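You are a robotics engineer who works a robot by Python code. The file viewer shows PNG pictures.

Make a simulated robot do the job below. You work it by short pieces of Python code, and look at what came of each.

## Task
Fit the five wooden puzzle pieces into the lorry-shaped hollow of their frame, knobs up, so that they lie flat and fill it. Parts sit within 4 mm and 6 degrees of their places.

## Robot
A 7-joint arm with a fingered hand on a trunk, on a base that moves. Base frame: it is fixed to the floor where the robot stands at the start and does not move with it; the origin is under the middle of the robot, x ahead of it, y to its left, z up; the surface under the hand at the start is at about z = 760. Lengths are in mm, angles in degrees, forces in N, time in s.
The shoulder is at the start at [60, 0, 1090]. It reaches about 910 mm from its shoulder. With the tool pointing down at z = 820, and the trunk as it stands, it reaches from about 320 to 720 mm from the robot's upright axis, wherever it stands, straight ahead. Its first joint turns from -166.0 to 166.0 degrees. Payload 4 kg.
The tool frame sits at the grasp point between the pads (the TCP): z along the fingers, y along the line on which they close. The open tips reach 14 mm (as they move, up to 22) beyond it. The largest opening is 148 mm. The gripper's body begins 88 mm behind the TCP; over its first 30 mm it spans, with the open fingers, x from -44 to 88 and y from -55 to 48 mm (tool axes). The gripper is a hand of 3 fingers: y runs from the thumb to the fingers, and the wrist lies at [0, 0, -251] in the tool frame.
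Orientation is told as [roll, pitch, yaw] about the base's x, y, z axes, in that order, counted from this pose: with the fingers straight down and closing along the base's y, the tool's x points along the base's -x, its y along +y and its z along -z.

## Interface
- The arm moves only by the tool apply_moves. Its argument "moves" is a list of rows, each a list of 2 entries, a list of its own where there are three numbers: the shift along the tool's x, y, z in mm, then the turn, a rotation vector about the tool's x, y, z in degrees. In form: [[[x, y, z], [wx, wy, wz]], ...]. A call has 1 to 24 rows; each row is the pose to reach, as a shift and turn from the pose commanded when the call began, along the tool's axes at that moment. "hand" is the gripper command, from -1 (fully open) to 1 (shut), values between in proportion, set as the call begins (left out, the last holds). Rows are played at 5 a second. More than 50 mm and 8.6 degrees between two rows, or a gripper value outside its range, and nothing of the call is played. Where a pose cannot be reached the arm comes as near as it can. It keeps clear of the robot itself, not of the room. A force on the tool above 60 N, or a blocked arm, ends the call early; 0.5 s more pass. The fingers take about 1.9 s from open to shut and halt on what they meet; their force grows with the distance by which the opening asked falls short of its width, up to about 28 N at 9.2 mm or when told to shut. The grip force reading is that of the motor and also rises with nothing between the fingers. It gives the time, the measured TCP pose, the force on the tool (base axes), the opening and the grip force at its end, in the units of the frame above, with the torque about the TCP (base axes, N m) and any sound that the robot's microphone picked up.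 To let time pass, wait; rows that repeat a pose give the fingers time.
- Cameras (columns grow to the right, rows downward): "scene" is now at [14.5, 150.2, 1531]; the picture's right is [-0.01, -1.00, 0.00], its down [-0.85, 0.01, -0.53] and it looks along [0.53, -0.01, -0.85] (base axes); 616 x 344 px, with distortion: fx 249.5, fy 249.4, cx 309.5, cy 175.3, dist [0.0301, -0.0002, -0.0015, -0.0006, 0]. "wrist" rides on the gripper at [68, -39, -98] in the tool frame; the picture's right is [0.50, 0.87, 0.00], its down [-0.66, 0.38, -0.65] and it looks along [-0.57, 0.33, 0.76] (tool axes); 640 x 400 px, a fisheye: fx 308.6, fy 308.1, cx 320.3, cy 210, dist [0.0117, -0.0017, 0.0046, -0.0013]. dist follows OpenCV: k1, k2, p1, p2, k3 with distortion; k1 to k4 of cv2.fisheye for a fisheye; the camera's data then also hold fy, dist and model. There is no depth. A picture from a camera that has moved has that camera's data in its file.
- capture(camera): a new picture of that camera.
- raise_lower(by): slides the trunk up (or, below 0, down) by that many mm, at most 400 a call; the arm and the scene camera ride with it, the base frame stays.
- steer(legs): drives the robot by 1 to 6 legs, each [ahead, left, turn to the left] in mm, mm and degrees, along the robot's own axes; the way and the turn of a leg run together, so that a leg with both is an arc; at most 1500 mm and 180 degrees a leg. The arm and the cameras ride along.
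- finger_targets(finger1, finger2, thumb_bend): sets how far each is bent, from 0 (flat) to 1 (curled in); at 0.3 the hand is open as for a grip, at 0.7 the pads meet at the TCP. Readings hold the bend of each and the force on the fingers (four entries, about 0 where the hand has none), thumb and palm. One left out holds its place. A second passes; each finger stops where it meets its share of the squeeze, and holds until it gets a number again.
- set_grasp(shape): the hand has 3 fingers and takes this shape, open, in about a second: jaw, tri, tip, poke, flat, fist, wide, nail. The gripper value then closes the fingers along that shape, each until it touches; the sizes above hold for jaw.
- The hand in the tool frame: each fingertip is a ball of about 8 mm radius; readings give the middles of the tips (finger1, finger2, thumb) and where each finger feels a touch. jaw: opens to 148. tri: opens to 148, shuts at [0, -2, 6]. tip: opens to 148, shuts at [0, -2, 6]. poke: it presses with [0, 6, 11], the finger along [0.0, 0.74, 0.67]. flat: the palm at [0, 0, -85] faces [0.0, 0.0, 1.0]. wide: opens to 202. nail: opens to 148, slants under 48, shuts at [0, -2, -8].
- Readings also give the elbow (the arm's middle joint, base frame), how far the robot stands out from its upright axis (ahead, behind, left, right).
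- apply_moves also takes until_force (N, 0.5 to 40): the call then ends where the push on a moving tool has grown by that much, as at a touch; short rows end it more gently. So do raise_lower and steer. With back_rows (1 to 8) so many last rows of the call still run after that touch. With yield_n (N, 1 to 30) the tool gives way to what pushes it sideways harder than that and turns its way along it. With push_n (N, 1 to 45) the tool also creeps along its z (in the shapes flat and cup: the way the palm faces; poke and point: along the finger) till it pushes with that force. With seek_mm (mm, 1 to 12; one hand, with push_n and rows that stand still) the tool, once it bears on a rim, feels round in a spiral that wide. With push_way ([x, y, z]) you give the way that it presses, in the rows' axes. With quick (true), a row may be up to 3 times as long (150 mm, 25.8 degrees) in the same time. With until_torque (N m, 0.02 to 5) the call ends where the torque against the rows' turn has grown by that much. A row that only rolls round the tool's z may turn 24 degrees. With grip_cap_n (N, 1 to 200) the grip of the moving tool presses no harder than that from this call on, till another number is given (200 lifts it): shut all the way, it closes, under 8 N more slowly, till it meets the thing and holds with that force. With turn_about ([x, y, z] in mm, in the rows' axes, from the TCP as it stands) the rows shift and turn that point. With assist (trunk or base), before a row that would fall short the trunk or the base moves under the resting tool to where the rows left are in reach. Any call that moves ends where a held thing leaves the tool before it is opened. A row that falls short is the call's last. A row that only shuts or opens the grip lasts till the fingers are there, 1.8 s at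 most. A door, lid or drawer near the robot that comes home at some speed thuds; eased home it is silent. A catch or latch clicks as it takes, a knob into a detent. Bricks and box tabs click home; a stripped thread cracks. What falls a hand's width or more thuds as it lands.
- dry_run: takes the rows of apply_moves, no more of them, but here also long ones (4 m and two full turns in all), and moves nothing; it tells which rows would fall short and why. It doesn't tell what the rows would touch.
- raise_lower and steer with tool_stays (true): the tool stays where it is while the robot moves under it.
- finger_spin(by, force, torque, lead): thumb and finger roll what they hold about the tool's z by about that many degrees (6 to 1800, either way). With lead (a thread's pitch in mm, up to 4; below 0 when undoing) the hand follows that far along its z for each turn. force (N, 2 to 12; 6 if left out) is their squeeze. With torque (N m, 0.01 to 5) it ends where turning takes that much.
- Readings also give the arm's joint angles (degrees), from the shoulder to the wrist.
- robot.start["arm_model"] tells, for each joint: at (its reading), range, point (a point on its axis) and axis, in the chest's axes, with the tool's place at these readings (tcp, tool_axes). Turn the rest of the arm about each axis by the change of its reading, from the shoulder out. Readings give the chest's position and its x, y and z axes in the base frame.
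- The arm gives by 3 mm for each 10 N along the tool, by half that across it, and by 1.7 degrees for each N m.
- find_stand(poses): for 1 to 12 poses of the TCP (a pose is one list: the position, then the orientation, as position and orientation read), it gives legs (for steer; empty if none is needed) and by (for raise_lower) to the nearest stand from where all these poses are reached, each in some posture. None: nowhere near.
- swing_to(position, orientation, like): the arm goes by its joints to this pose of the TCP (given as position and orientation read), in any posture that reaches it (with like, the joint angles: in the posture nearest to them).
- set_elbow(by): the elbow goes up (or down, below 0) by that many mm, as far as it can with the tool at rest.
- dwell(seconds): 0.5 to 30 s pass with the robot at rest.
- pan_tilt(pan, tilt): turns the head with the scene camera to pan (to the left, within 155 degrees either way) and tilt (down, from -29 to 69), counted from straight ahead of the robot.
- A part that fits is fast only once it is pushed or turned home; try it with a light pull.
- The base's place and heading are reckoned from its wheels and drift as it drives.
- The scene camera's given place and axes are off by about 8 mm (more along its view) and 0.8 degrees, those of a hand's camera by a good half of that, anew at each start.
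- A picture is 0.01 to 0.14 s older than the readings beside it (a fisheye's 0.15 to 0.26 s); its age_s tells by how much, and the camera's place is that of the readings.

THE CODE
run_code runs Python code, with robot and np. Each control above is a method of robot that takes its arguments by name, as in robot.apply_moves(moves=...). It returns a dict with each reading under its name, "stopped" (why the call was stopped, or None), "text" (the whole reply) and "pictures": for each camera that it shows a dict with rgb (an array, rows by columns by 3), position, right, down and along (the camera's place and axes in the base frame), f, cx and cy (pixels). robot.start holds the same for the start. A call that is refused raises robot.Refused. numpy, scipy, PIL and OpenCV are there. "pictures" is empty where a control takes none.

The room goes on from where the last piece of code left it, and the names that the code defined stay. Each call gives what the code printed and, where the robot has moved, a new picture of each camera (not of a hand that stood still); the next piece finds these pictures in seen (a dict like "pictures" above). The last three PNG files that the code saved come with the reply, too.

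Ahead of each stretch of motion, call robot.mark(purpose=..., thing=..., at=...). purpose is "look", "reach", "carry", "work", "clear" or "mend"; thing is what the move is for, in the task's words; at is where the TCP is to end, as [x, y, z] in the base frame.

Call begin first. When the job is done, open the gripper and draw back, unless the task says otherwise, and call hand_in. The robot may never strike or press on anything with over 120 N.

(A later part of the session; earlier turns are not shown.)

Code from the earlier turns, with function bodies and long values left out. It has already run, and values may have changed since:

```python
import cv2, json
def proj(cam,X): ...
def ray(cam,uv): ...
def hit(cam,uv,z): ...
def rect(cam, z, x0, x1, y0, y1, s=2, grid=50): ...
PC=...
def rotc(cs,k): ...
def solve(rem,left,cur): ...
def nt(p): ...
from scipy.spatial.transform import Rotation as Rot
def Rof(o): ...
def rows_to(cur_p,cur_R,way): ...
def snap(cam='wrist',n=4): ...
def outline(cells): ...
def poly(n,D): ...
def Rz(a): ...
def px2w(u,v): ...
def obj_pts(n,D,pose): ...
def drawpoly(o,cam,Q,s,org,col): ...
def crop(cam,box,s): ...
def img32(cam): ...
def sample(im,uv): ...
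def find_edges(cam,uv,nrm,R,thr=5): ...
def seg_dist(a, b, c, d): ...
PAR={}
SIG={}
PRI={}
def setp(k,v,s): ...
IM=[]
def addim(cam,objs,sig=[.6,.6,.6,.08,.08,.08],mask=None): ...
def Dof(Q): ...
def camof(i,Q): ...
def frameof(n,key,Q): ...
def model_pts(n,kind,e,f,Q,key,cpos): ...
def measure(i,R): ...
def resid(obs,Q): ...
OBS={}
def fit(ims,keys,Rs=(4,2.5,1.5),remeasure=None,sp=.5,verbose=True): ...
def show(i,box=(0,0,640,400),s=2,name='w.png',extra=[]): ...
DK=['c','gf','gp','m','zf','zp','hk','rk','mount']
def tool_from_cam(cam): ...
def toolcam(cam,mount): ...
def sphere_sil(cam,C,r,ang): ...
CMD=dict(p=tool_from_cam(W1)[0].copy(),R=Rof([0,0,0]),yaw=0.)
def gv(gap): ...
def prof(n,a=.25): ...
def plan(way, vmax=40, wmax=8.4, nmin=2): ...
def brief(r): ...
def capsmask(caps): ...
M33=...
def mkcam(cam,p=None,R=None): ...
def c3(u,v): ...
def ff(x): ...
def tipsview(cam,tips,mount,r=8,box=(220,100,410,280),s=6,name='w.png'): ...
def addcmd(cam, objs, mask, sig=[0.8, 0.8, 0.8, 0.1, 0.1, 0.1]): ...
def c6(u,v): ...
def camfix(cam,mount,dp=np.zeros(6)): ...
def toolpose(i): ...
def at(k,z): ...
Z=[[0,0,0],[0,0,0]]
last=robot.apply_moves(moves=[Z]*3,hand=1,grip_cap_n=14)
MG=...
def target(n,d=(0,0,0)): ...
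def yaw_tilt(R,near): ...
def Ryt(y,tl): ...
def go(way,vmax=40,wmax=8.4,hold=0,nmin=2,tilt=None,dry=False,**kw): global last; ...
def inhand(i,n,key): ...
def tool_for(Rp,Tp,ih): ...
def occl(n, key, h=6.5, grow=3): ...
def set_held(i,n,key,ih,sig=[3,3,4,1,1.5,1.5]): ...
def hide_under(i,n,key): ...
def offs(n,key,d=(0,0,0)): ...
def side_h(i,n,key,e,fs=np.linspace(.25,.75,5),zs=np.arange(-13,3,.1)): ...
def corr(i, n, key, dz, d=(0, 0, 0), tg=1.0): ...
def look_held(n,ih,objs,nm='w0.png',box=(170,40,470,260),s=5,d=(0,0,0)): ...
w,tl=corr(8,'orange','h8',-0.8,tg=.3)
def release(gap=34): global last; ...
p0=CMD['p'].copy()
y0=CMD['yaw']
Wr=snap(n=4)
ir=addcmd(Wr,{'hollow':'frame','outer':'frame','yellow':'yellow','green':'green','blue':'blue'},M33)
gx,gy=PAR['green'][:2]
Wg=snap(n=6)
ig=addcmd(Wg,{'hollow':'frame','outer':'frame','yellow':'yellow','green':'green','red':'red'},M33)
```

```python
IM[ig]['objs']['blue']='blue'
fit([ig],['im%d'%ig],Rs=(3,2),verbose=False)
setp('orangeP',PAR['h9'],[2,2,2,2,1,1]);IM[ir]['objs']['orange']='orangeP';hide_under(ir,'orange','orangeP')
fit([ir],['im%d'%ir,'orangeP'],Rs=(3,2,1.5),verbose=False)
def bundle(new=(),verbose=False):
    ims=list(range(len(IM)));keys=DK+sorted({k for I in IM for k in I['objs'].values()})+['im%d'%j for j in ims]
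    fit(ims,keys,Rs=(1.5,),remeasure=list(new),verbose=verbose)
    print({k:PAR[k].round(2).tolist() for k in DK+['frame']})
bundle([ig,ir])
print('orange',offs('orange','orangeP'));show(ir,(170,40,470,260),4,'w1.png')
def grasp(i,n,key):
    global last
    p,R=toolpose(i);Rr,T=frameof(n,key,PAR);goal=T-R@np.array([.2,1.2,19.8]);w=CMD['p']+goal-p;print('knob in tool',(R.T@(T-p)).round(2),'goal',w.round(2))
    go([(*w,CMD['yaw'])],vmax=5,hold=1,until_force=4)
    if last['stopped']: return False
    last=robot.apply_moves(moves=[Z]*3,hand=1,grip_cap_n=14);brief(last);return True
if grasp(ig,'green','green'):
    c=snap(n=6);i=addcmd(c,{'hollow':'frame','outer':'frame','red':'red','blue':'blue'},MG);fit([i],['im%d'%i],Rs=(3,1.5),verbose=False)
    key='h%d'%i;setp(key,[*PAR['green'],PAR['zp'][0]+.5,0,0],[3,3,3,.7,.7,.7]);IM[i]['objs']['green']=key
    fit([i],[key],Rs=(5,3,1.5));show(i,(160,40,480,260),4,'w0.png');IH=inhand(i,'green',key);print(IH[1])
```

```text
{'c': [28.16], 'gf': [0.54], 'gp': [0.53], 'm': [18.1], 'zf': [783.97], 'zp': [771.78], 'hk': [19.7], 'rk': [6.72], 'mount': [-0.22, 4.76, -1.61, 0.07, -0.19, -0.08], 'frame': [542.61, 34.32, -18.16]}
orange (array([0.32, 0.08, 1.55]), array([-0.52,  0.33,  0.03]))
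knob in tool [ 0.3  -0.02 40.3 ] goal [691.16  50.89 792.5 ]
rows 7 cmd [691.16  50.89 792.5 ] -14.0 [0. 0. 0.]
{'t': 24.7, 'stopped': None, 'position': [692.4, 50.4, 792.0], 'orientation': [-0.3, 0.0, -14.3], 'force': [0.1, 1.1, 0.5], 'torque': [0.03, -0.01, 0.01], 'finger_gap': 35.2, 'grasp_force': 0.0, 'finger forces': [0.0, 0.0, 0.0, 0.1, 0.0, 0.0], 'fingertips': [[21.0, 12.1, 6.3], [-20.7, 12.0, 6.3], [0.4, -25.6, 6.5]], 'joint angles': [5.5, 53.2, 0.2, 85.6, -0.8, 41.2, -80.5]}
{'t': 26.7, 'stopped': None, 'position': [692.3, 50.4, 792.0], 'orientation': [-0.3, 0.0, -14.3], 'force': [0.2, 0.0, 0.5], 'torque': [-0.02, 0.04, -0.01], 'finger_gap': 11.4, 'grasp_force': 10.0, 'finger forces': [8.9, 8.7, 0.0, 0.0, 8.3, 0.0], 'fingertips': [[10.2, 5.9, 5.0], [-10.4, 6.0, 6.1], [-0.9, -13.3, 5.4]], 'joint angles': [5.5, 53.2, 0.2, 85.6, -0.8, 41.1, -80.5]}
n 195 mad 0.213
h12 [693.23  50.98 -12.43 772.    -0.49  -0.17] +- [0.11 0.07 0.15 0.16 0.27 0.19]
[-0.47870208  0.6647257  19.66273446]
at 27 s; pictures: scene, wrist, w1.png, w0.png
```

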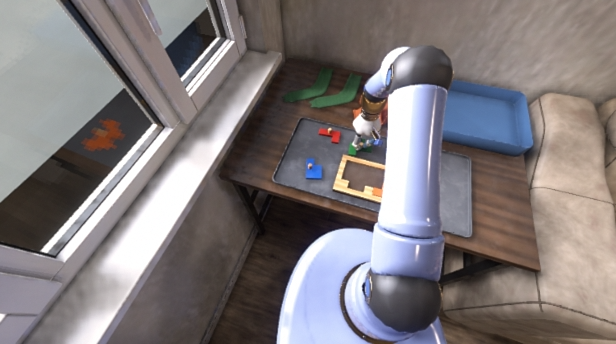

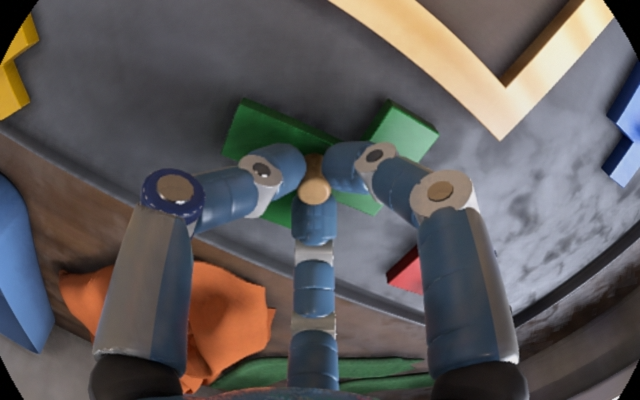

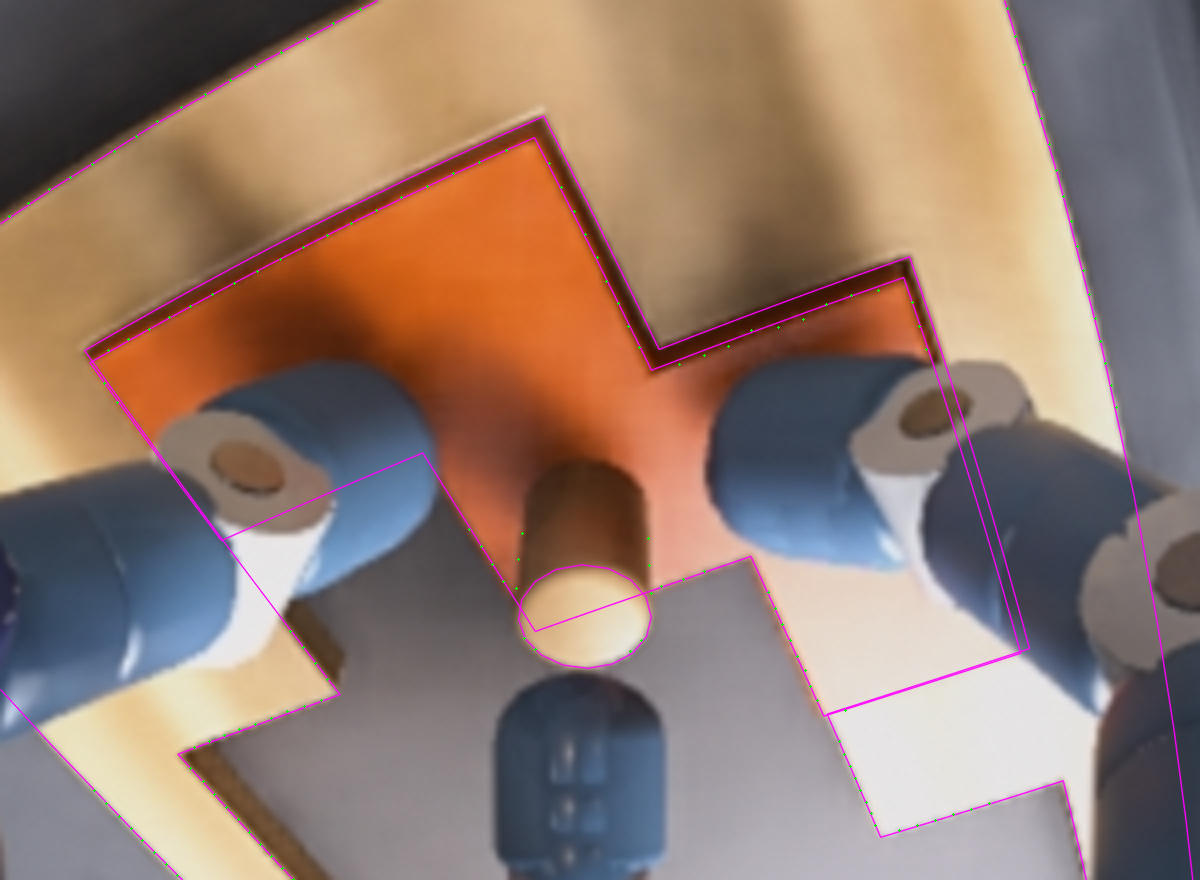

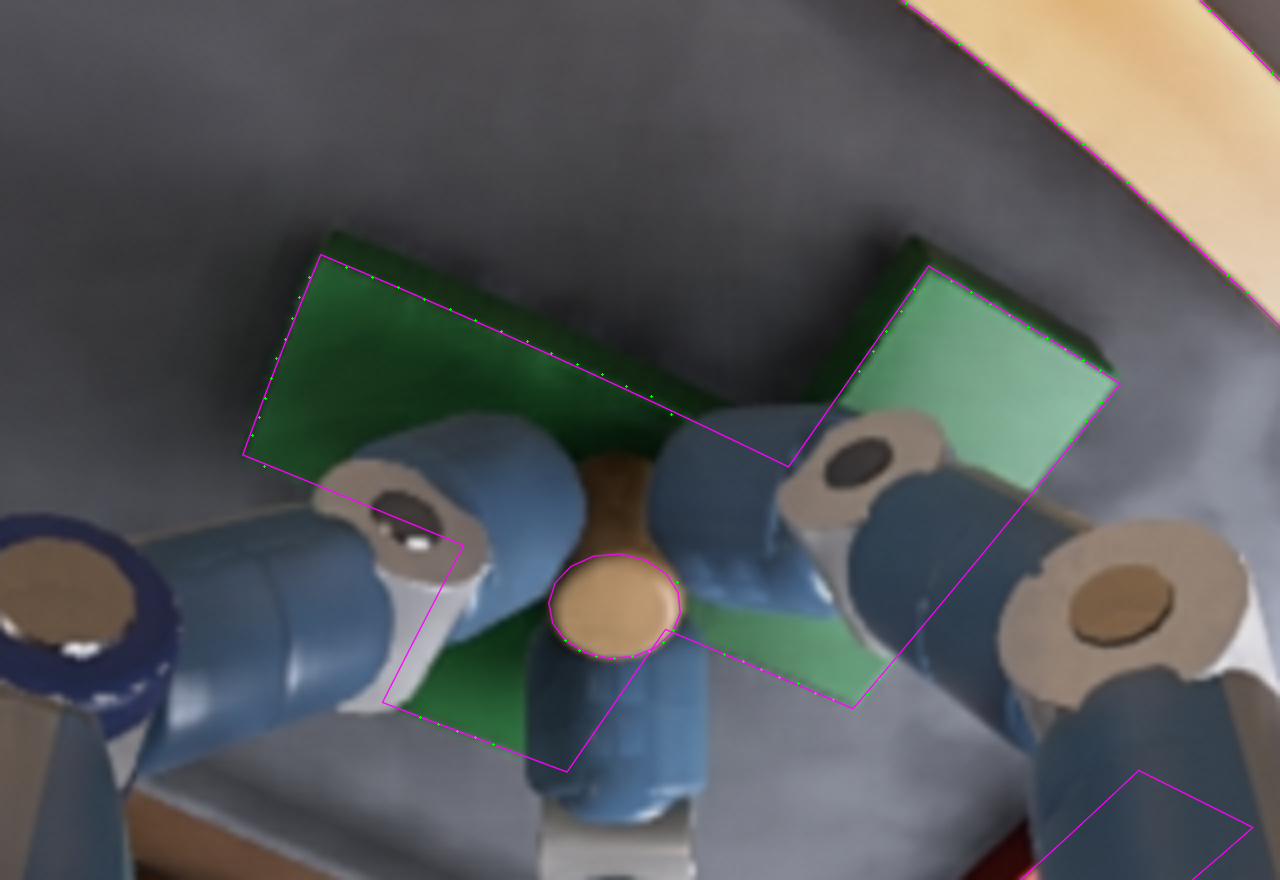

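```python
def carry(n,ih,near,zc=843,dz=11.5,d=(0,0,0),dry=False):
    Rg,Tg=target(n,d);pt,Rt=tool_for(Rg,Tg,ih);yw,tl=yaw_tilt(Rt,near);p0=CMD['p'].copy();y0=CMD['yaw']
    pt[:2]=(Tg-Rof([0,0,yw])@ih[1])[:2];L=lambda s:p0[:2]+(pt[:2]-p0[:2])*s;Y=lambda s:y0+(yw-y0)*s
    way=[(*L(0.005),816,Y(0.005)),(*L(.17),zc-4,Y(.17)),(*L(.5),zc+4,Y(.5)),(*L(.985),zc-4,Y(.99)),(*L(1),pt[2]+dz,yw)]
    print(pt,yw,tl)
    if not dry: robot.mark(purpose="carry",thing=n+" puzzle piece",at=pt.tolist())
    return go(way,vmax=24,hold=3,dry=dry)
print(carry('green',IH,-110,dry=True).round(1))
```

```text
[546.74885516   3.85671039 803.630733  ] -110.22814443741908 [ 0.13937205 -0.08025501  0.        ]
19 every row is in reach
fingertips at the last pose, as now bent (base frame): [[557.0, 12.0, 811.0], [549.0, -8.0, 810.0], [535.0, 8.0, 811.0]]
[[ 691.1   50.9  800.4  -14. ]
 [ 690.3   50.6  817.4  -14.6]
 [ 679.3   47.   832.   -21.9]
 [ 667.4   43.2  838.7  -29.8]
 [ 655.6   39.3  842.1  -37.7]
 [ 643.6   35.4  844.7  -45.6]
 [ 631.8   31.5  846.4  -53.6]
 [ 619.9   27.7  847.   -61.5]
 [ 608.2   23.9  846.9  -69.4]
 [ 596.6   20.1  846.6  -77.3]
 [ 585.1   16.3  846.   -85.2]
 [ 573.6   12.6  845.   -93.2]
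 [ 561.9    8.8  843.5 -101.1]
 [ 549.5    4.7  839.5 -109. ]
 [ 547.1    4.   823.  -110.1]
 [ 546.7    3.9  815.1 -110.2]]
at 27 s; pictures: scene, wrist
```

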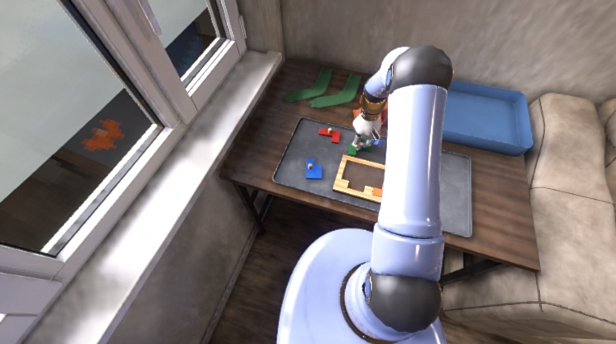

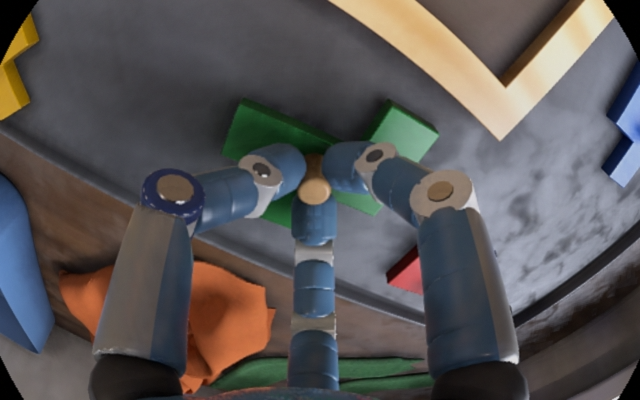

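```python
carry('green',IH,-110,dz=12.3)
PLACED={'hollow':'frame','outer':'frame'}
i,key=look_held('green',IH,{**PLACED,'yellow':'yellow'},box=(100,0,540,300),s=3)
print(offs('orange','orangeP'))
IM[i]['objs']['orange']='orangeP';show(i,(100,0,540,330),3,'w0.png')
```

```text
[546.74885516   3.85671039 803.630733  ] -110.22814443741908 [ 0.13937205 -0.08025501  0.        ]
rows 19 cmd [546.75   3.86 815.93] -110.23 [0. 0. 0.]
{'t': 30.6, 'stopped': None, 'position': [548.3, 3.5, 815.7], 'orientation': [0.0, -0.3, -110.5], 'force': [-0.3, 0.4, -0.8], 'torque': [0.01, -0.03, 0.04], 'finger_gap': 11.2, 'grasp_force': 14.1, 'finger forces': [12.4, 12.5, 0.0, 0.0, 12.3, 0.0], 'fingertips': [[10.2, 5.9, 5.0], [-10.5, 5.1, 5.8], [-0.2, -12.2, 5.6]], 'joint angles': [-2.9, 37.2, -20.2, 118.9, 25.6, 28.0, -15.8]}
im 13 offset [ 0.07  1.69 12.91] [-1.19 -0.08  0.06] inhand [-0.04  0.43 18.91] tool-cmd [ 0.7   1.17 -0.15]
(array([0.32, 0.08, 1.55]), array([-0.52,  0.33,  0.03]))
at 31 s; pictures: scene, wrist, w0.png
```

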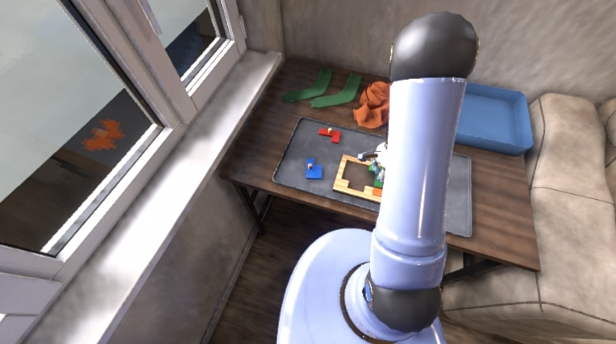

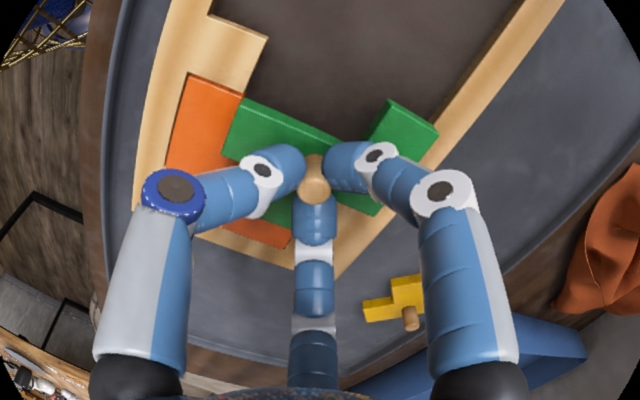

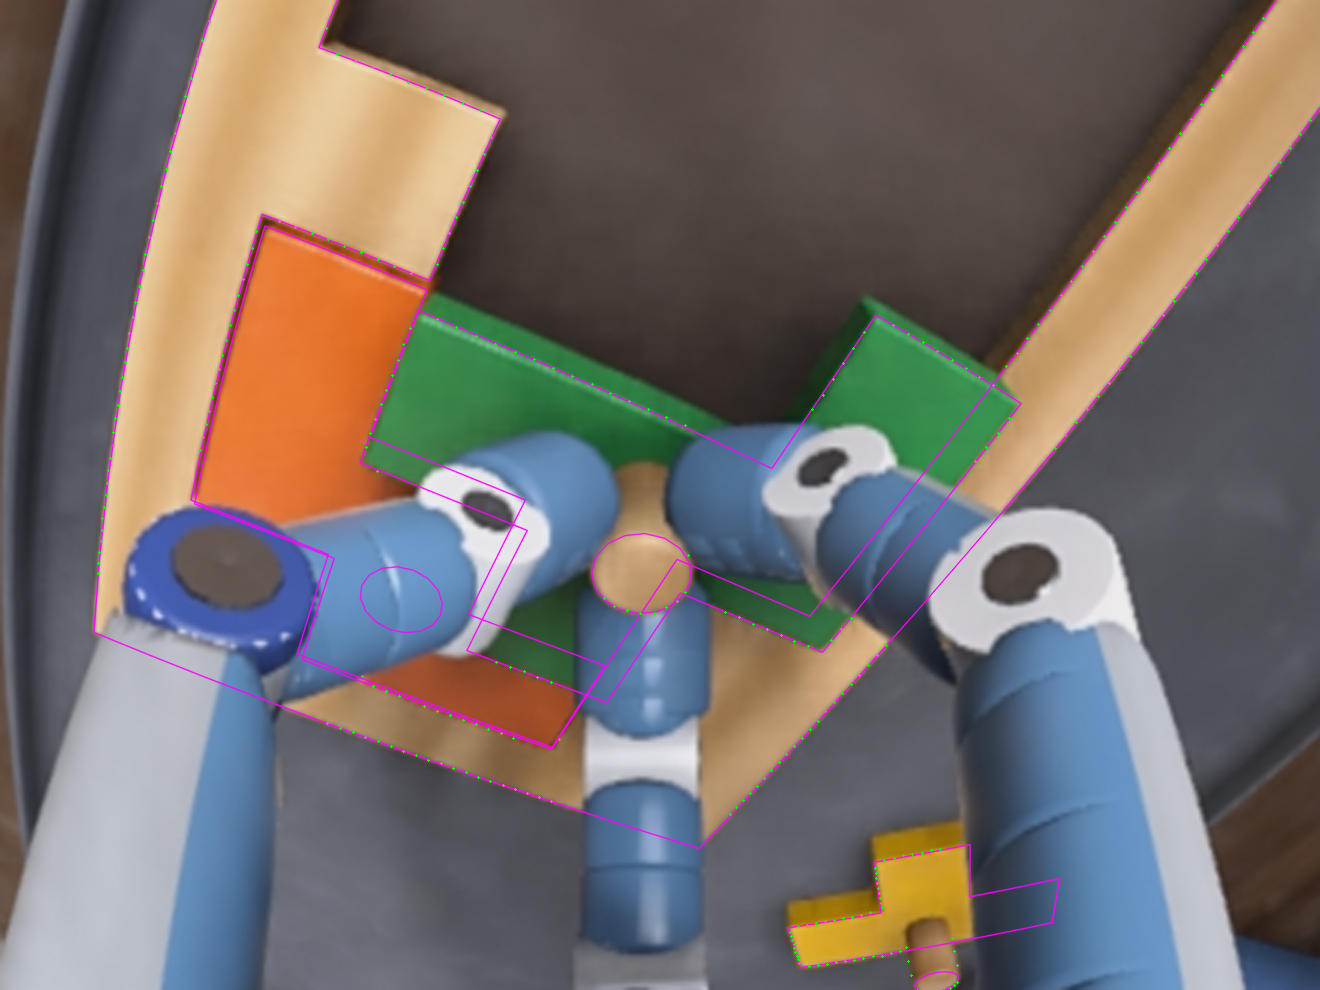

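```python
del IM[13]['objs']['orange']
setp('h',8.1,1.);setp('b',.6,.5);DK=['c','gf','gp','m','zf','zp','hk','rk','h','b','mount']
def Dof(Q): return {k:Q[k][0] for k in('c','gf','gp','m','zf','zp','hk','rk','h','b')}
_mp=model_pts if '_mp' not in globals() else _mp
def edge_geo(n,e,f,D):
    q=poly(n,D);a=q[e];b=q[(e+1)%len(q)];X=np.c_[a+(b-a)*f[:,None],np.zeros(len(f))];tv=np.c_[b-a,np.zeros(len(f))]
    tv/=np.linalg.norm(tv,axis=1,keepdims=True);no=np.c_[tv[:,1],-tv[:,0],0*f]*(-1 if n=='hollow' else 1);return X,tv,no
def model_pts(n,kind,e,f,Q,key,cpos):
    if kind not in('top','sil','bot'): return _mp(n,kind,e,f,Q,key,cpos)
    D=Dof(Q);R,T=frameof(n,key,Q);X,tv,no=edge_geo(n,e,f,D);cl=R.T@(cpos-T);ez=np.array([0,0,1.]);b=D['b']
    if kind=='top': X=X-(no+ez)*b*.293
    else:
        C=X-no*b+(-ez*b if kind=='sil' else ez*(b-D['h']));v=cl-C;npp=np.cross(tv,v);npp/=np.linalg.norm(npp,axis=1,keepdims=True)
        X=C+b*npp*np.sign((npp*no).sum(1))[:,None]
    return X@R.T+T,tv@R.T
def measure(i,R):
    I=IM[i];cam=camof(i,PAR);obs=[];D=Dof(PAR);cp=cam['position'];knobs={}
    for n,key in I['objs'].items():
        if n in PC: Rr,T=frameof(n,key,PAR);knobs[n]=(T,T+Rr[:,2]*D['hk'])
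    for n,key in I['objs'].items():
        q=poly(n,D);e=[];f=[]
        Rr,T=frameof(n,key,PAR);mmpp=np.linalg.norm(T-cp)/308
        for j in range(len(q)):
            L=np.linalg.norm(q[(j+1)%len(q)]-q[j]);mg=max(3,2.8*mmpp);ff=np.linspace(mg/L,1-mg/L,max(2,int(L/max(2.5,3*mmpp))))
            e+=[j]*len(ff);f+=list(ff)
        e=np.array(e);f=np.array(f);X,tv,no=edge_geo(n,e,f,D);cl=Rr.T@(cp-T);v=cl-X
        side=(v*no).sum(1)/v[:,2]*D['h']/mmpp*.8   # about the side's width in px
        s=side<0.3;c_=side>3
        parts=[('sil',e[s],f[s]),('top',e[c_],f[c_])]
        if n in PC and not key.endswith('P'):
            Xb=X[:,:2]+v[:,:2]*(D['h']/(v[:,2]+D['h']))[:,None]
            vis=np.array([cv2.pointPolygonTest(q.astype(np.float32),tuple(map(float,p)),True)<-1.0 for p in Xb])&(side>2.5)
            parts.append(('bot',e[vis],f[vis]))
        if n in PC:
            parts.append(('ktop',np.zeros(9,int),np.linspace(2.0,2*np.pi-2.0,9)))
            parts.append(('kside',np.array([1,1,1,-1,-1,-1]),np.array([.3,.55,.8]*2)))
        for kind,e,f in parts:
            if len(e)==0: continue
            X,tv=model_pts(n,kind,e,f,PAR,key,cp);uv=proj(cam,X);tg=proj(cam,X+tv*.1)-uv;tg/=np.linalg.norm(tg,axis=1,keepdims=True)
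            nr=np.c_[tg[:,1],-tg[:,0]]
            ok=(uv[:,0]>5)&(uv[:,0]<634)&(uv[:,1]>5)&(uv[:,1]<394)&(np.hypot(uv[:,0]-320,uv[:,1]-205)<320)
            for m,(a,b) in knobs.items():
                if kind[0]!='k' or m!=n: ok&=seg_dist(cp,X,a,b)>D['rk']+2.5*mmpp
            if I['mask'] is not None:
                ui=np.clip(np.round(uv).astype(int),0,[639,399]);ok&=I['mask'][ui[:,1],ui[:,0]]==0
            if 'filt' in I: ok&=I['filt'](n,kind,e,X,uv,cp)
            if not ok.any(): continue
            e,f,uv,nr=e[ok],f[ok],uv[ok],nr[ok]
            d,st=find_edges(cam,uv,nr,R);ok=~np.isnan(d);wt=.4 if(kind=='top' and n in PC) else 1.
            if ok.any(): obs.append((i,n,key,kind,e[ok],f[ok],uv[ok]+nr[ok]*d[ok,None],nr[ok]*wt))
    return obs
import inspect
def fit(ims,keys,Rs=(4,2.5,1.5),remeasure=None,sp=.5,verbose=True):
    for R in Rs:
        for i in ims:
            if i not in OBS or remeasure is None or i in remeasure: OBS[i]=measure(i,R)
        obs=sum([OBS[i] for i in ims],[])
        sz=np.cumsum([0]+[len(PAR[k]) for k in keys]);x=np.concatenate([PAR[k] for k in keys]);x0=np.concatenate([PRI[k] for k in keys]);sg=np.concatenate([SIG[k] for k in keys])
        def unp(x):
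            Q=dict(PAR);Q.update({k:x[sz[j]:sz[j+1]] for j,k in enumerate(keys)});return Q
        offs_=np.cumsum([0]+[len(o[4]) for o in obs])
        for it in range(4):
            r=np.concatenate(resid(obs,unp(x)))
            if it in(0,2):
                J=np.zeros((len(r),len(x)))
                for j,k in enumerate(keys):
                    if k.startswith('im'): idx=[a for a,o in enumerate(obs) if o[0]==int(k[2:])]
                    elif k in DK: idx=list(range(len(obs)))
                    else: idx=[a for a,o in enumerate(obs) if o[2]==k]
                    if not idx: continue
                    rows=np.concatenate([np.arange(offs_[a],offs_[a+1]) for a in idx]);sub=[obs[a] for a in idx]
                    for q in range(sz[j],sz[j+1]):
                        xx=x.copy();xx[q]+=1e-3;J[rows,q]=(np.concatenate(resid(sub,unp(xx)))-r[rows])/1e-3
            w=1/(1+(r/(R*.3))**2)/sp**2
            A=J.T@(J*w[:,None])+np.diag(1/sg**2);b=J.T@(w*r)+(x-x0)/sg**2
            x=x-np.linalg.solve(A,b)
        PAR.update({k:v.copy() for k,v in unp(x).items()})
    r=np.concatenate(resid(obs,PAR));sd=np.sqrt(np.diag(np.linalg.inv(A)))
    if verbose:
        print('n',len(r),'mad',np.median(np.abs(r)).round(3))
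        for j,k in enumerate(keys): print(k,PAR[k].round(2),'+-',sd[sz[j]:sz[j+1]].round(2))
f9=IM[9]['filt'];IM[9]['filt']=lambda n,kind,e,X,uv,cp: f9(n,kind,e,X,uv,cp)&(kind!='bot')
import time;t0=time.time()
bundle(range(len(IM)));bundle(range(len(IM)));print(time.time()-t0)
for n,k_,j in(('orange','h7',7),('orange','h8',8),('orange','h9',9),('orange','orangeP',10),('green','h12',12),('green','h13',13)): print(k_,*offs(n,k_),inhand(j,n,k_)[1].round(2))
show(13,(170,60,470,280),5,'w0.png')
```

```text
{'c': [28.14], 'gf': [0.51], 'gp': [0.57], 'm': [18.04], 'zf': [783.87], 'zp': [771.59], 'hk': [19.61], 'rk': [6.75], 'h': [9.01], 'b': [0.07], 'mount': [-0.19, 4.64, -1.52, 0.08, -0.2, -0.04], 'frame': [542.47, 33.97, -18.18]}
{'c': [28.13], 'gf': [0.52], 'gp': [0.58], 'm': [18.03], 'zf': [783.82], 'zp': [771.6], 'hk': [19.6], 'rk': [6.74], 'h': [9.09], 'b': [0.04], 'mount': [-0.23, 4.64, -1.51, 0.1, -0.19, -0.05], 'frame': [542.49, 33.96, -18.17]}
14.39463472366333
h7 [-1.34  0.39 12.03] [-0.1   0.52 -0.4 ] [ 0.62  1.26 18.51]
h8 [-0.01 -0.26 10.1 ] [-0.38  0.5  -0.08] [ 0.8   1.25 18.29]
h9 [0.37 0.08 1.78] [-0.23  0.09  0.14] [ 0.51  1.47 18.39]
orangeP [0.3  0.18 1.81] [-0.3   0.34  0.08] [ 0.45  1.43 17.92]
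h12 [123.47  90.63 -11.59] [-0.26 -0.2  96.5 ] [-0.16  0.36 19.34]
h13 [ 0.07  1.74 13.05] [-1.12 -0.25  0.25] [ 0.08  0.18 18.72]
at 31 s; pictures: w0.png
```

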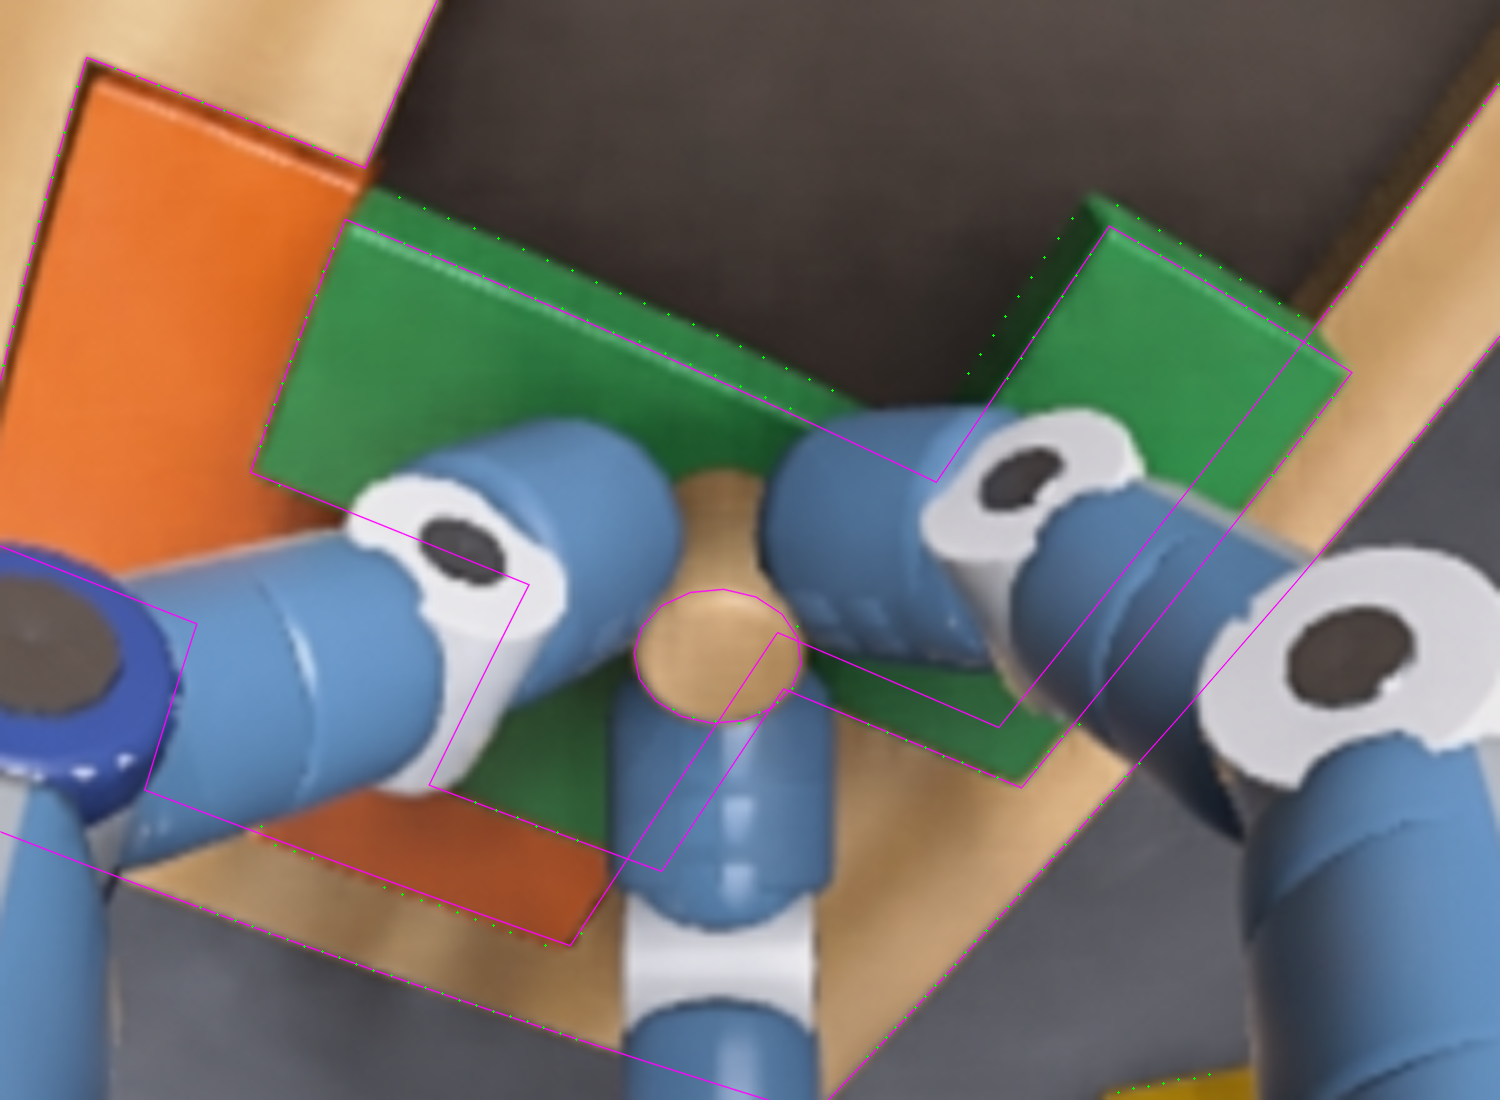

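```python
def hide_under(i,n,key):
    cam=camof(i,PAR);m=occl(n,key,h=9)(cam) if n else np.zeros((400,640),np.uint8)
    mp={k:occl(k,kk,h=0,grow=2)(cam) for k,kk in SEATED.items() if k!=n}
    def filt(nn,kind,e,X,uv,cp):
        if nn==n: return np.ones(len(X),bool)
        ui=np.clip(np.round(uv).astype(int),0,[639,399]);ok=m[ui[:,1],ui[:,0]]==0
        for k,mm in mp.items():
            if k!=nn: ok&=mm[ui[:,1],ui[:,0]]==0
        return ok
    IM[i]['filt']=filt
SEATED={'orange':'orangeP'}
hide_under(13,'green','h13');fit([13],['im13','h13'],Rs=(1.5,),verbose=False);print(offs('green','h13'))
def insert(i,n,key,d=(0,0,0),tg=.7):
    w,tl=corr(i,n,key,11.8,d,tg);w2,_=corr(i,n,key,0.7,d,tg);print(np.round(w,2),tl.round(2))
    go([w],tilt=tl,hold=1)
    go([w2],vmax=2.8,hold=2,until_force=5)
insert(13,'green','h13',(.15,-.1,0))
i,key=look_held('green',inhand(13,'green','h13'),{**PLACED,'yellow':'yellow'},box=(170,60,470,280),s=5)
```

```text
(array([ 0.08,  1.74, 13.06]), array([-1.1 , -0.25,  0.26]))
[ 546.22    1.83  814.67 -110.49] [ 0.79 -0.08  0.  ]
rows 3 cmd [546.22   1.83 814.67] -110.49 [ 0.79 -0.08  0.  ]
{'t': 31.7, 'stopped': None, 'position': [547.4, 1.3, 816.1], 'orientation': [0.0, 0.4, -110.6], 'force': [0.2, 0.5, 0.2], 'torque': [-0.05, 0.0, 0.01], 'finger_gap': 11.2, 'grasp_force': 13.7, 'finger forces': [12.3, 12.4, 0.1, 0.1, 12.3, 0.0], 'fingertips': [[10.2, 5.9, 5.0], [-10.5, 5.1, 5.8], [-0.2, -12.2, 5.6]], 'joint angles': [-1.4, 37.1, -19.2, 119.0, 26.2, 27.9, -17.1]}
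rows 8 cmd [546.22   1.83 803.57] -110.49 [ 0.79 -0.08  0.  ]
{'t': 33.4, 'stopped': None, 'position': [547.8, 1.3, 805.8], 'orientation': [0.0, 0.4, -110.6], 'force': [-1.3, -0.8, 2.2], 'torque': [0.02, 0.02, -0.02], 'finger_gap': 11.3, 'grasp_force': 14.0, 'finger forces': [13.1, 12.4, 0.0, 0.1, 13.0, 0.0], 'fingertips': [[10.2, 5.9, 5.0], [-10.5, 5.1, 5.8], [-0.2, -12.2, 5.6]], 'joint angles': [-1.5, 38.9, -19.5, 118.8, 28.7, 26.8, -19.4]}
im 14 offset [-0.41  0.2   3.11] [-0.06  0.19  0.42] inhand [ 0.53 -0.44 17.34] tool-cmd [0.72 0.54 0.7 ]
at 33 s; pictures: scene, wrist, w0.png
```

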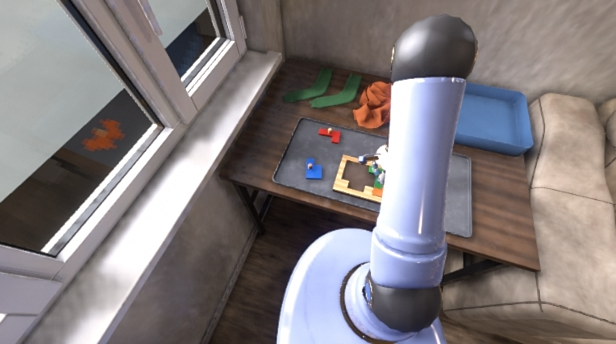

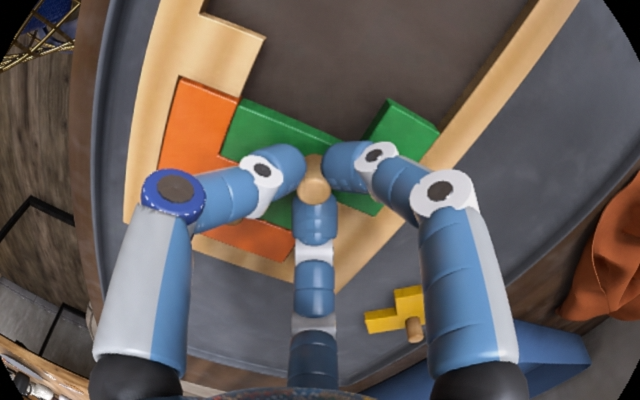

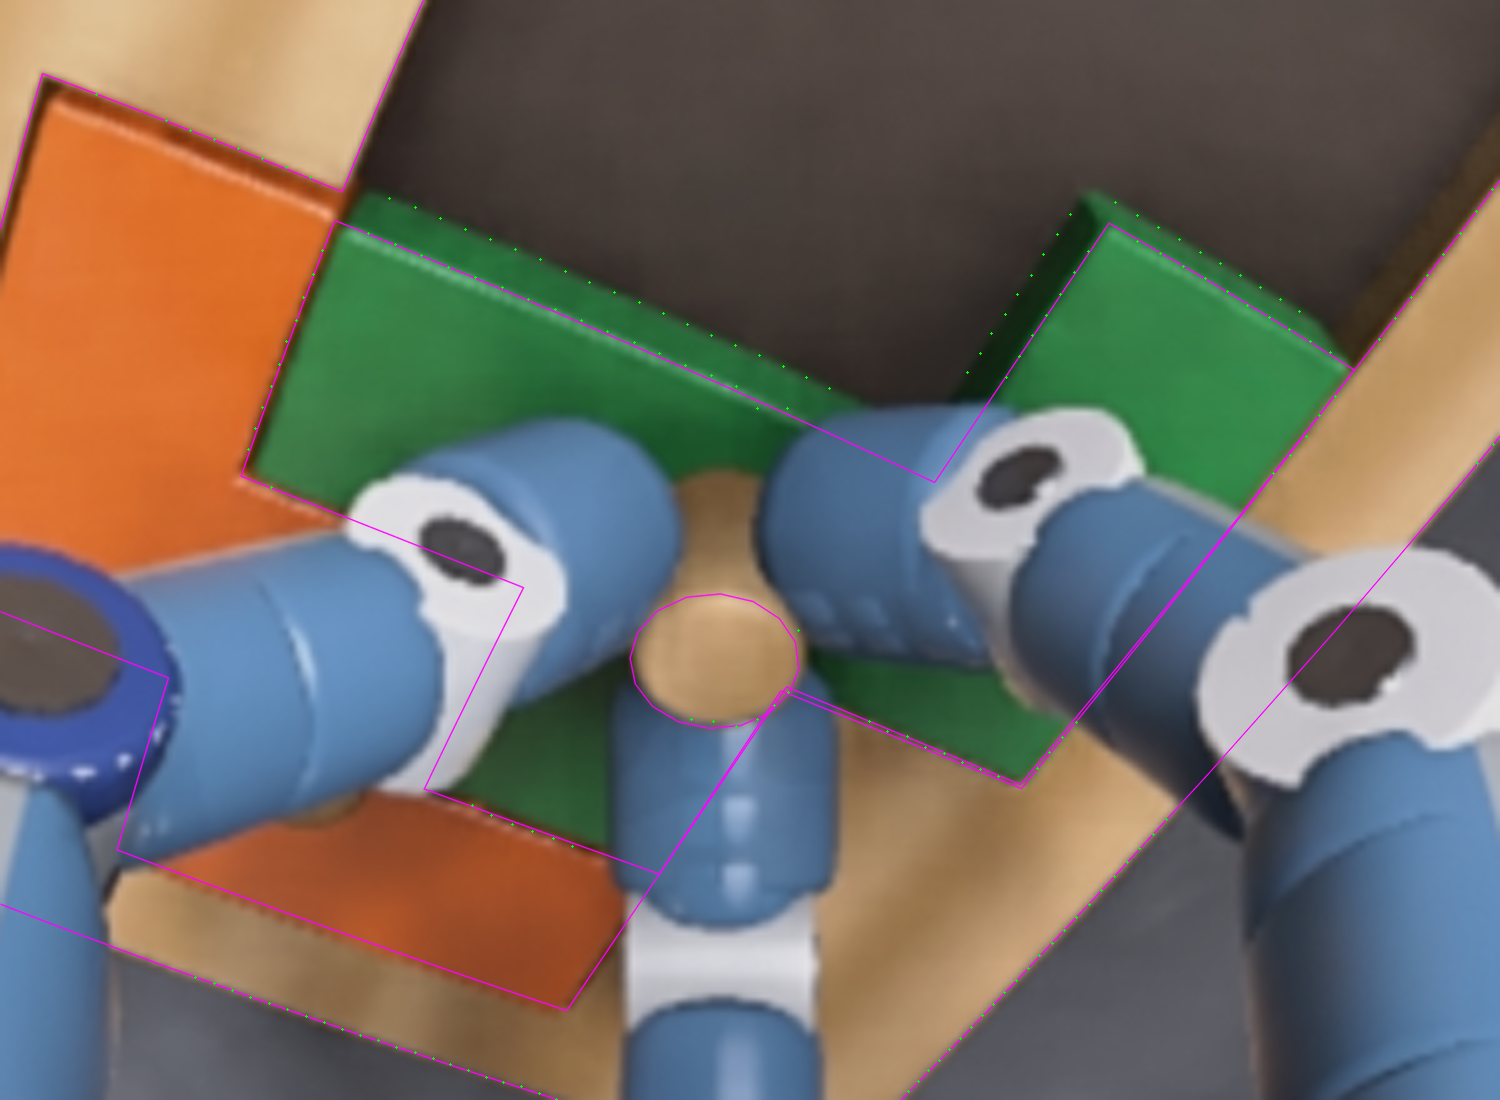

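```python
set_held(14,'green','h14',inhand(13,'green','h13'),[.1,.1,.1,.1,.1,.1]);print(offs('green','h14'));del IM[14]['objs']['green'];OBS[14]=measure(14,1.5)
def leave(n,hkey,nxt,yaw,objs_here,objs_next):
    p0=CMD['p'].copy();y0=CMD['yaw']
    robot.mark(purpose="clear",thing=n+" puzzle piece",at=[p0[0],p0[1],832])
    release()
    c=snap(n=6);ir=addcmd(c,dict(objs_here),M33)
    setp(n+'P',PAR[hkey],[1,1,1,.4,.3,.3]);SEATED[n]=n+'P'
    gx,gy=PAR[nxt][:2];g=np.array([gx,gy]);L=lambda s:p0[:2]+(g-p0[:2])*s;Y=lambda s:y0+(yaw-y0)*s
    robot.mark(purpose="reach",thing=nxt+" puzzle piece",at=[gx,gy,792])
    go([(*L(0),826,y0),(*L(.17),842,Y(.17)),(*L(.87),836,Y(.87)),(gx,gy,813,yaw)],vmax=32,hold=3,tilt=[0,0,0])
    c=snap(n=6);ig=addcmd(c,dict(objs_next),M33);show(ig,name='w0.png');return ir,ig
ir,ig=leave('green','h14','red',-110,{**PLACED,'yellow':'yellow'},{**PLACED,'red':'red'})
```

```text
(array([ 0.18, -0.27,  1.73]), array([-0.31, -0.28,  0.27]))
{'t': 34.8, 'stopped': None, 'position': [547.2, 1.1, 803.6], 'orientation': [0.0, 0.4, -110.6], 'force': [-0.6, 0.3, -0.2], 'torque': [-0.02, -0.02, 0.01], 'finger_gap': 35.1, 'grasp_force': 0.0, 'finger forces': [0.1, 0.0, 0.0, 0.0, 0.0, 0.1], 'fingertips': [[20.9, 12.0, 4.8], [-20.7, 11.3, 6.5], [0.0, -24.0, 5.8]], 'joint angles': [-1.4, 39.0, -19.3, 118.8, 28.8, 26.6, -19.5]}
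rows 15 cmd [764.94 164.36 813.  ] -110.0 [0. 0. 0.]
{'t': 37.9, 'stopped': None, 'position': [766.3, 162.5, 811.6], 'orientation': [0.1, -0.4, -110.1], 'force': [-0.4, -0.1, -1.1], 'torque': [0.0, 0.04, 0.01], 'finger_gap': 35.3, 'grasp_force': 0.0, 'finger forces': [0.1, 0.0, 0.1, 0.0, 0.0, 0.1], 'fingertips': [[22.2, 11.7, 5.2], [-20.7, 11.3, 6.5], [0.0, -24.0, 5.8]], 'joint angles': [-16.7, 65.0, -22.4, 60.3, 23.4, 58.8, 14.3]}
at 38 s; pictures: scene, wrist, w0.png
```

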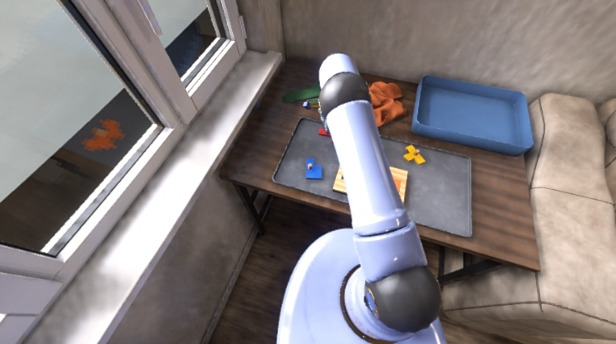

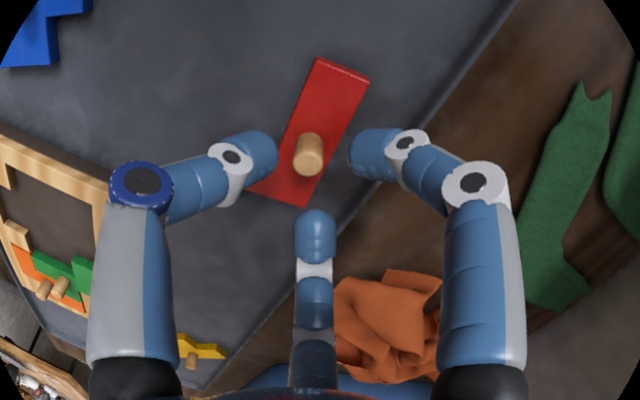

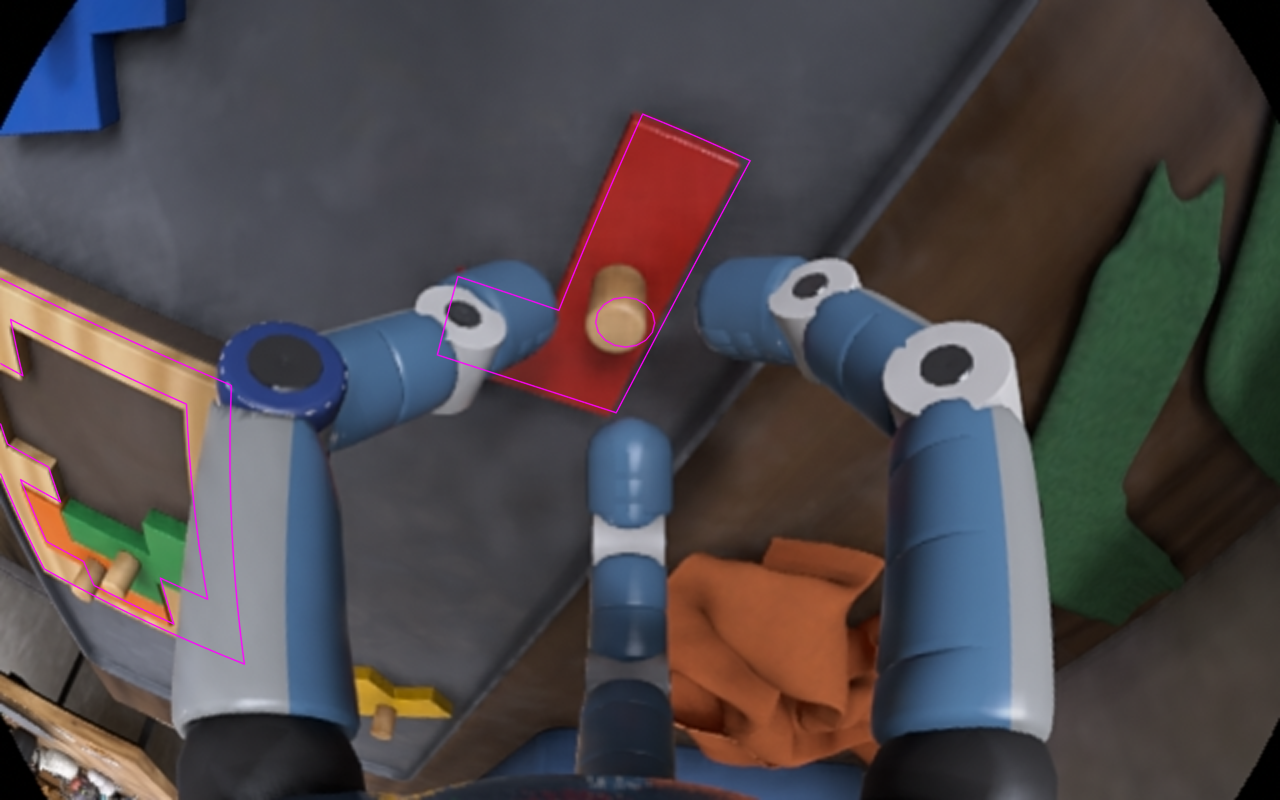

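```python
hide_under(ig,None,None);SIG['im%d'%ig][:]=[1.5,1.5,1,.15,.15,.15]
fit([ig],['im%d'%ig],Rs=(6,4),verbose=False);fit([ig],['im%d'%ig,'red'],Rs=(3,2,1.5));show(ig,(0,30,420,340),3,'w1.png')
hide_under(ir,None,None);fit([ir],['im%d'%ir],Rs=(3,1.5),verbose=False)
def after_grip(n,objs):
    c=snap(n=6);i=addcmd(c,dict(objs),MG);hide_under(i,None,None)
    key='h%d'%i;PAR['im%d'%i]=PAR['im%d'%ig].copy()
    if objs: fit([i],['im%d'%i],Rs=(4,2,1.5),verbose=False)
    set_held(i,n,key,(toolpose(i)[1].T@Rz(PAR[n][2]),np.array([0,.7,19.3])),[3,3,3,1,.8,.8])
    fit([i],[key],Rs=(6,4,2.5,1.5));show(i,(160,30,480,260),4,'w0.png');ih=inhand(i,n,key);print(ih[1]);return ih
if grasp(ig,'red','red'): IH=after_grip('red',{'outer':'frame'})
```

```text
n 205 mad 0.108
im16 [ 0.67  2.08 -0.91 -0.04 -0.03  0.03] +- [0.66 0.34 0.24 0.07 0.07 0.09]
red [763.79 165.08 -12.91] +- [0.5  0.33 0.15]
knob in tool [-0.83 -2.67 39.26] goal [760.94 164.61 793.55]
rows 7 cmd [760.94 164.61 793.55] -110.0 [0. 0. 0.]
{'t': 39.8, 'stopped': None, 'position': [762.5, 163.1, 794.1], 'orientation': [0.0, -0.3, -110.0], 'force': [-0.3, -0.2, 0.3], 'torque': [0.0, 0.0, 0.02], 'finger_gap': 35.3, 'grasp_force': 0.1, 'finger forces': [0.1, 0.0, 0.0, 0.0, 0.0, 0.0], 'fingertips': [[22.2, 11.7, 5.2], [-20.7, 11.3, 6.5], [0.0, -24.0, 5.8]], 'joint angles': [-16.7, 66.2, -21.9, 61.3, 23.7, 56.6, 14.0]}
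{'t': 41.8, 'stopped': None, 'position': [762.5, 163.1, 793.9], 'orientation': [0.0, -0.3, -110.0], 'force': [0.5, 0.7, 0.4], 'torque': [0.0, -0.01, 0.02], 'finger_gap': 11.6, 'grasp_force': 13.9, 'finger forces': [12.3, 12.5, 0.0, 0.1, 12.2, 0.0], 'fingertips': [[10.6, 5.7, 4.4], [-8.9, 5.0, 5.3], [-0.1, -11.7, 5.0]], 'joint angles': [-16.7, 66.2, -21.9, 61.3, 23.7, 56.5, 14.0]}
n 133 mad 0.081
h17 [763.95 161.9  -12.11 768.66  -0.81  -0.18] +- [0.22 0.16 0.46 0.25 0.3  0.64]
[-1.94103172  1.50816262 23.49947187]
at 42 s; pictures: scene, wrist, w1.png, w0.png
```

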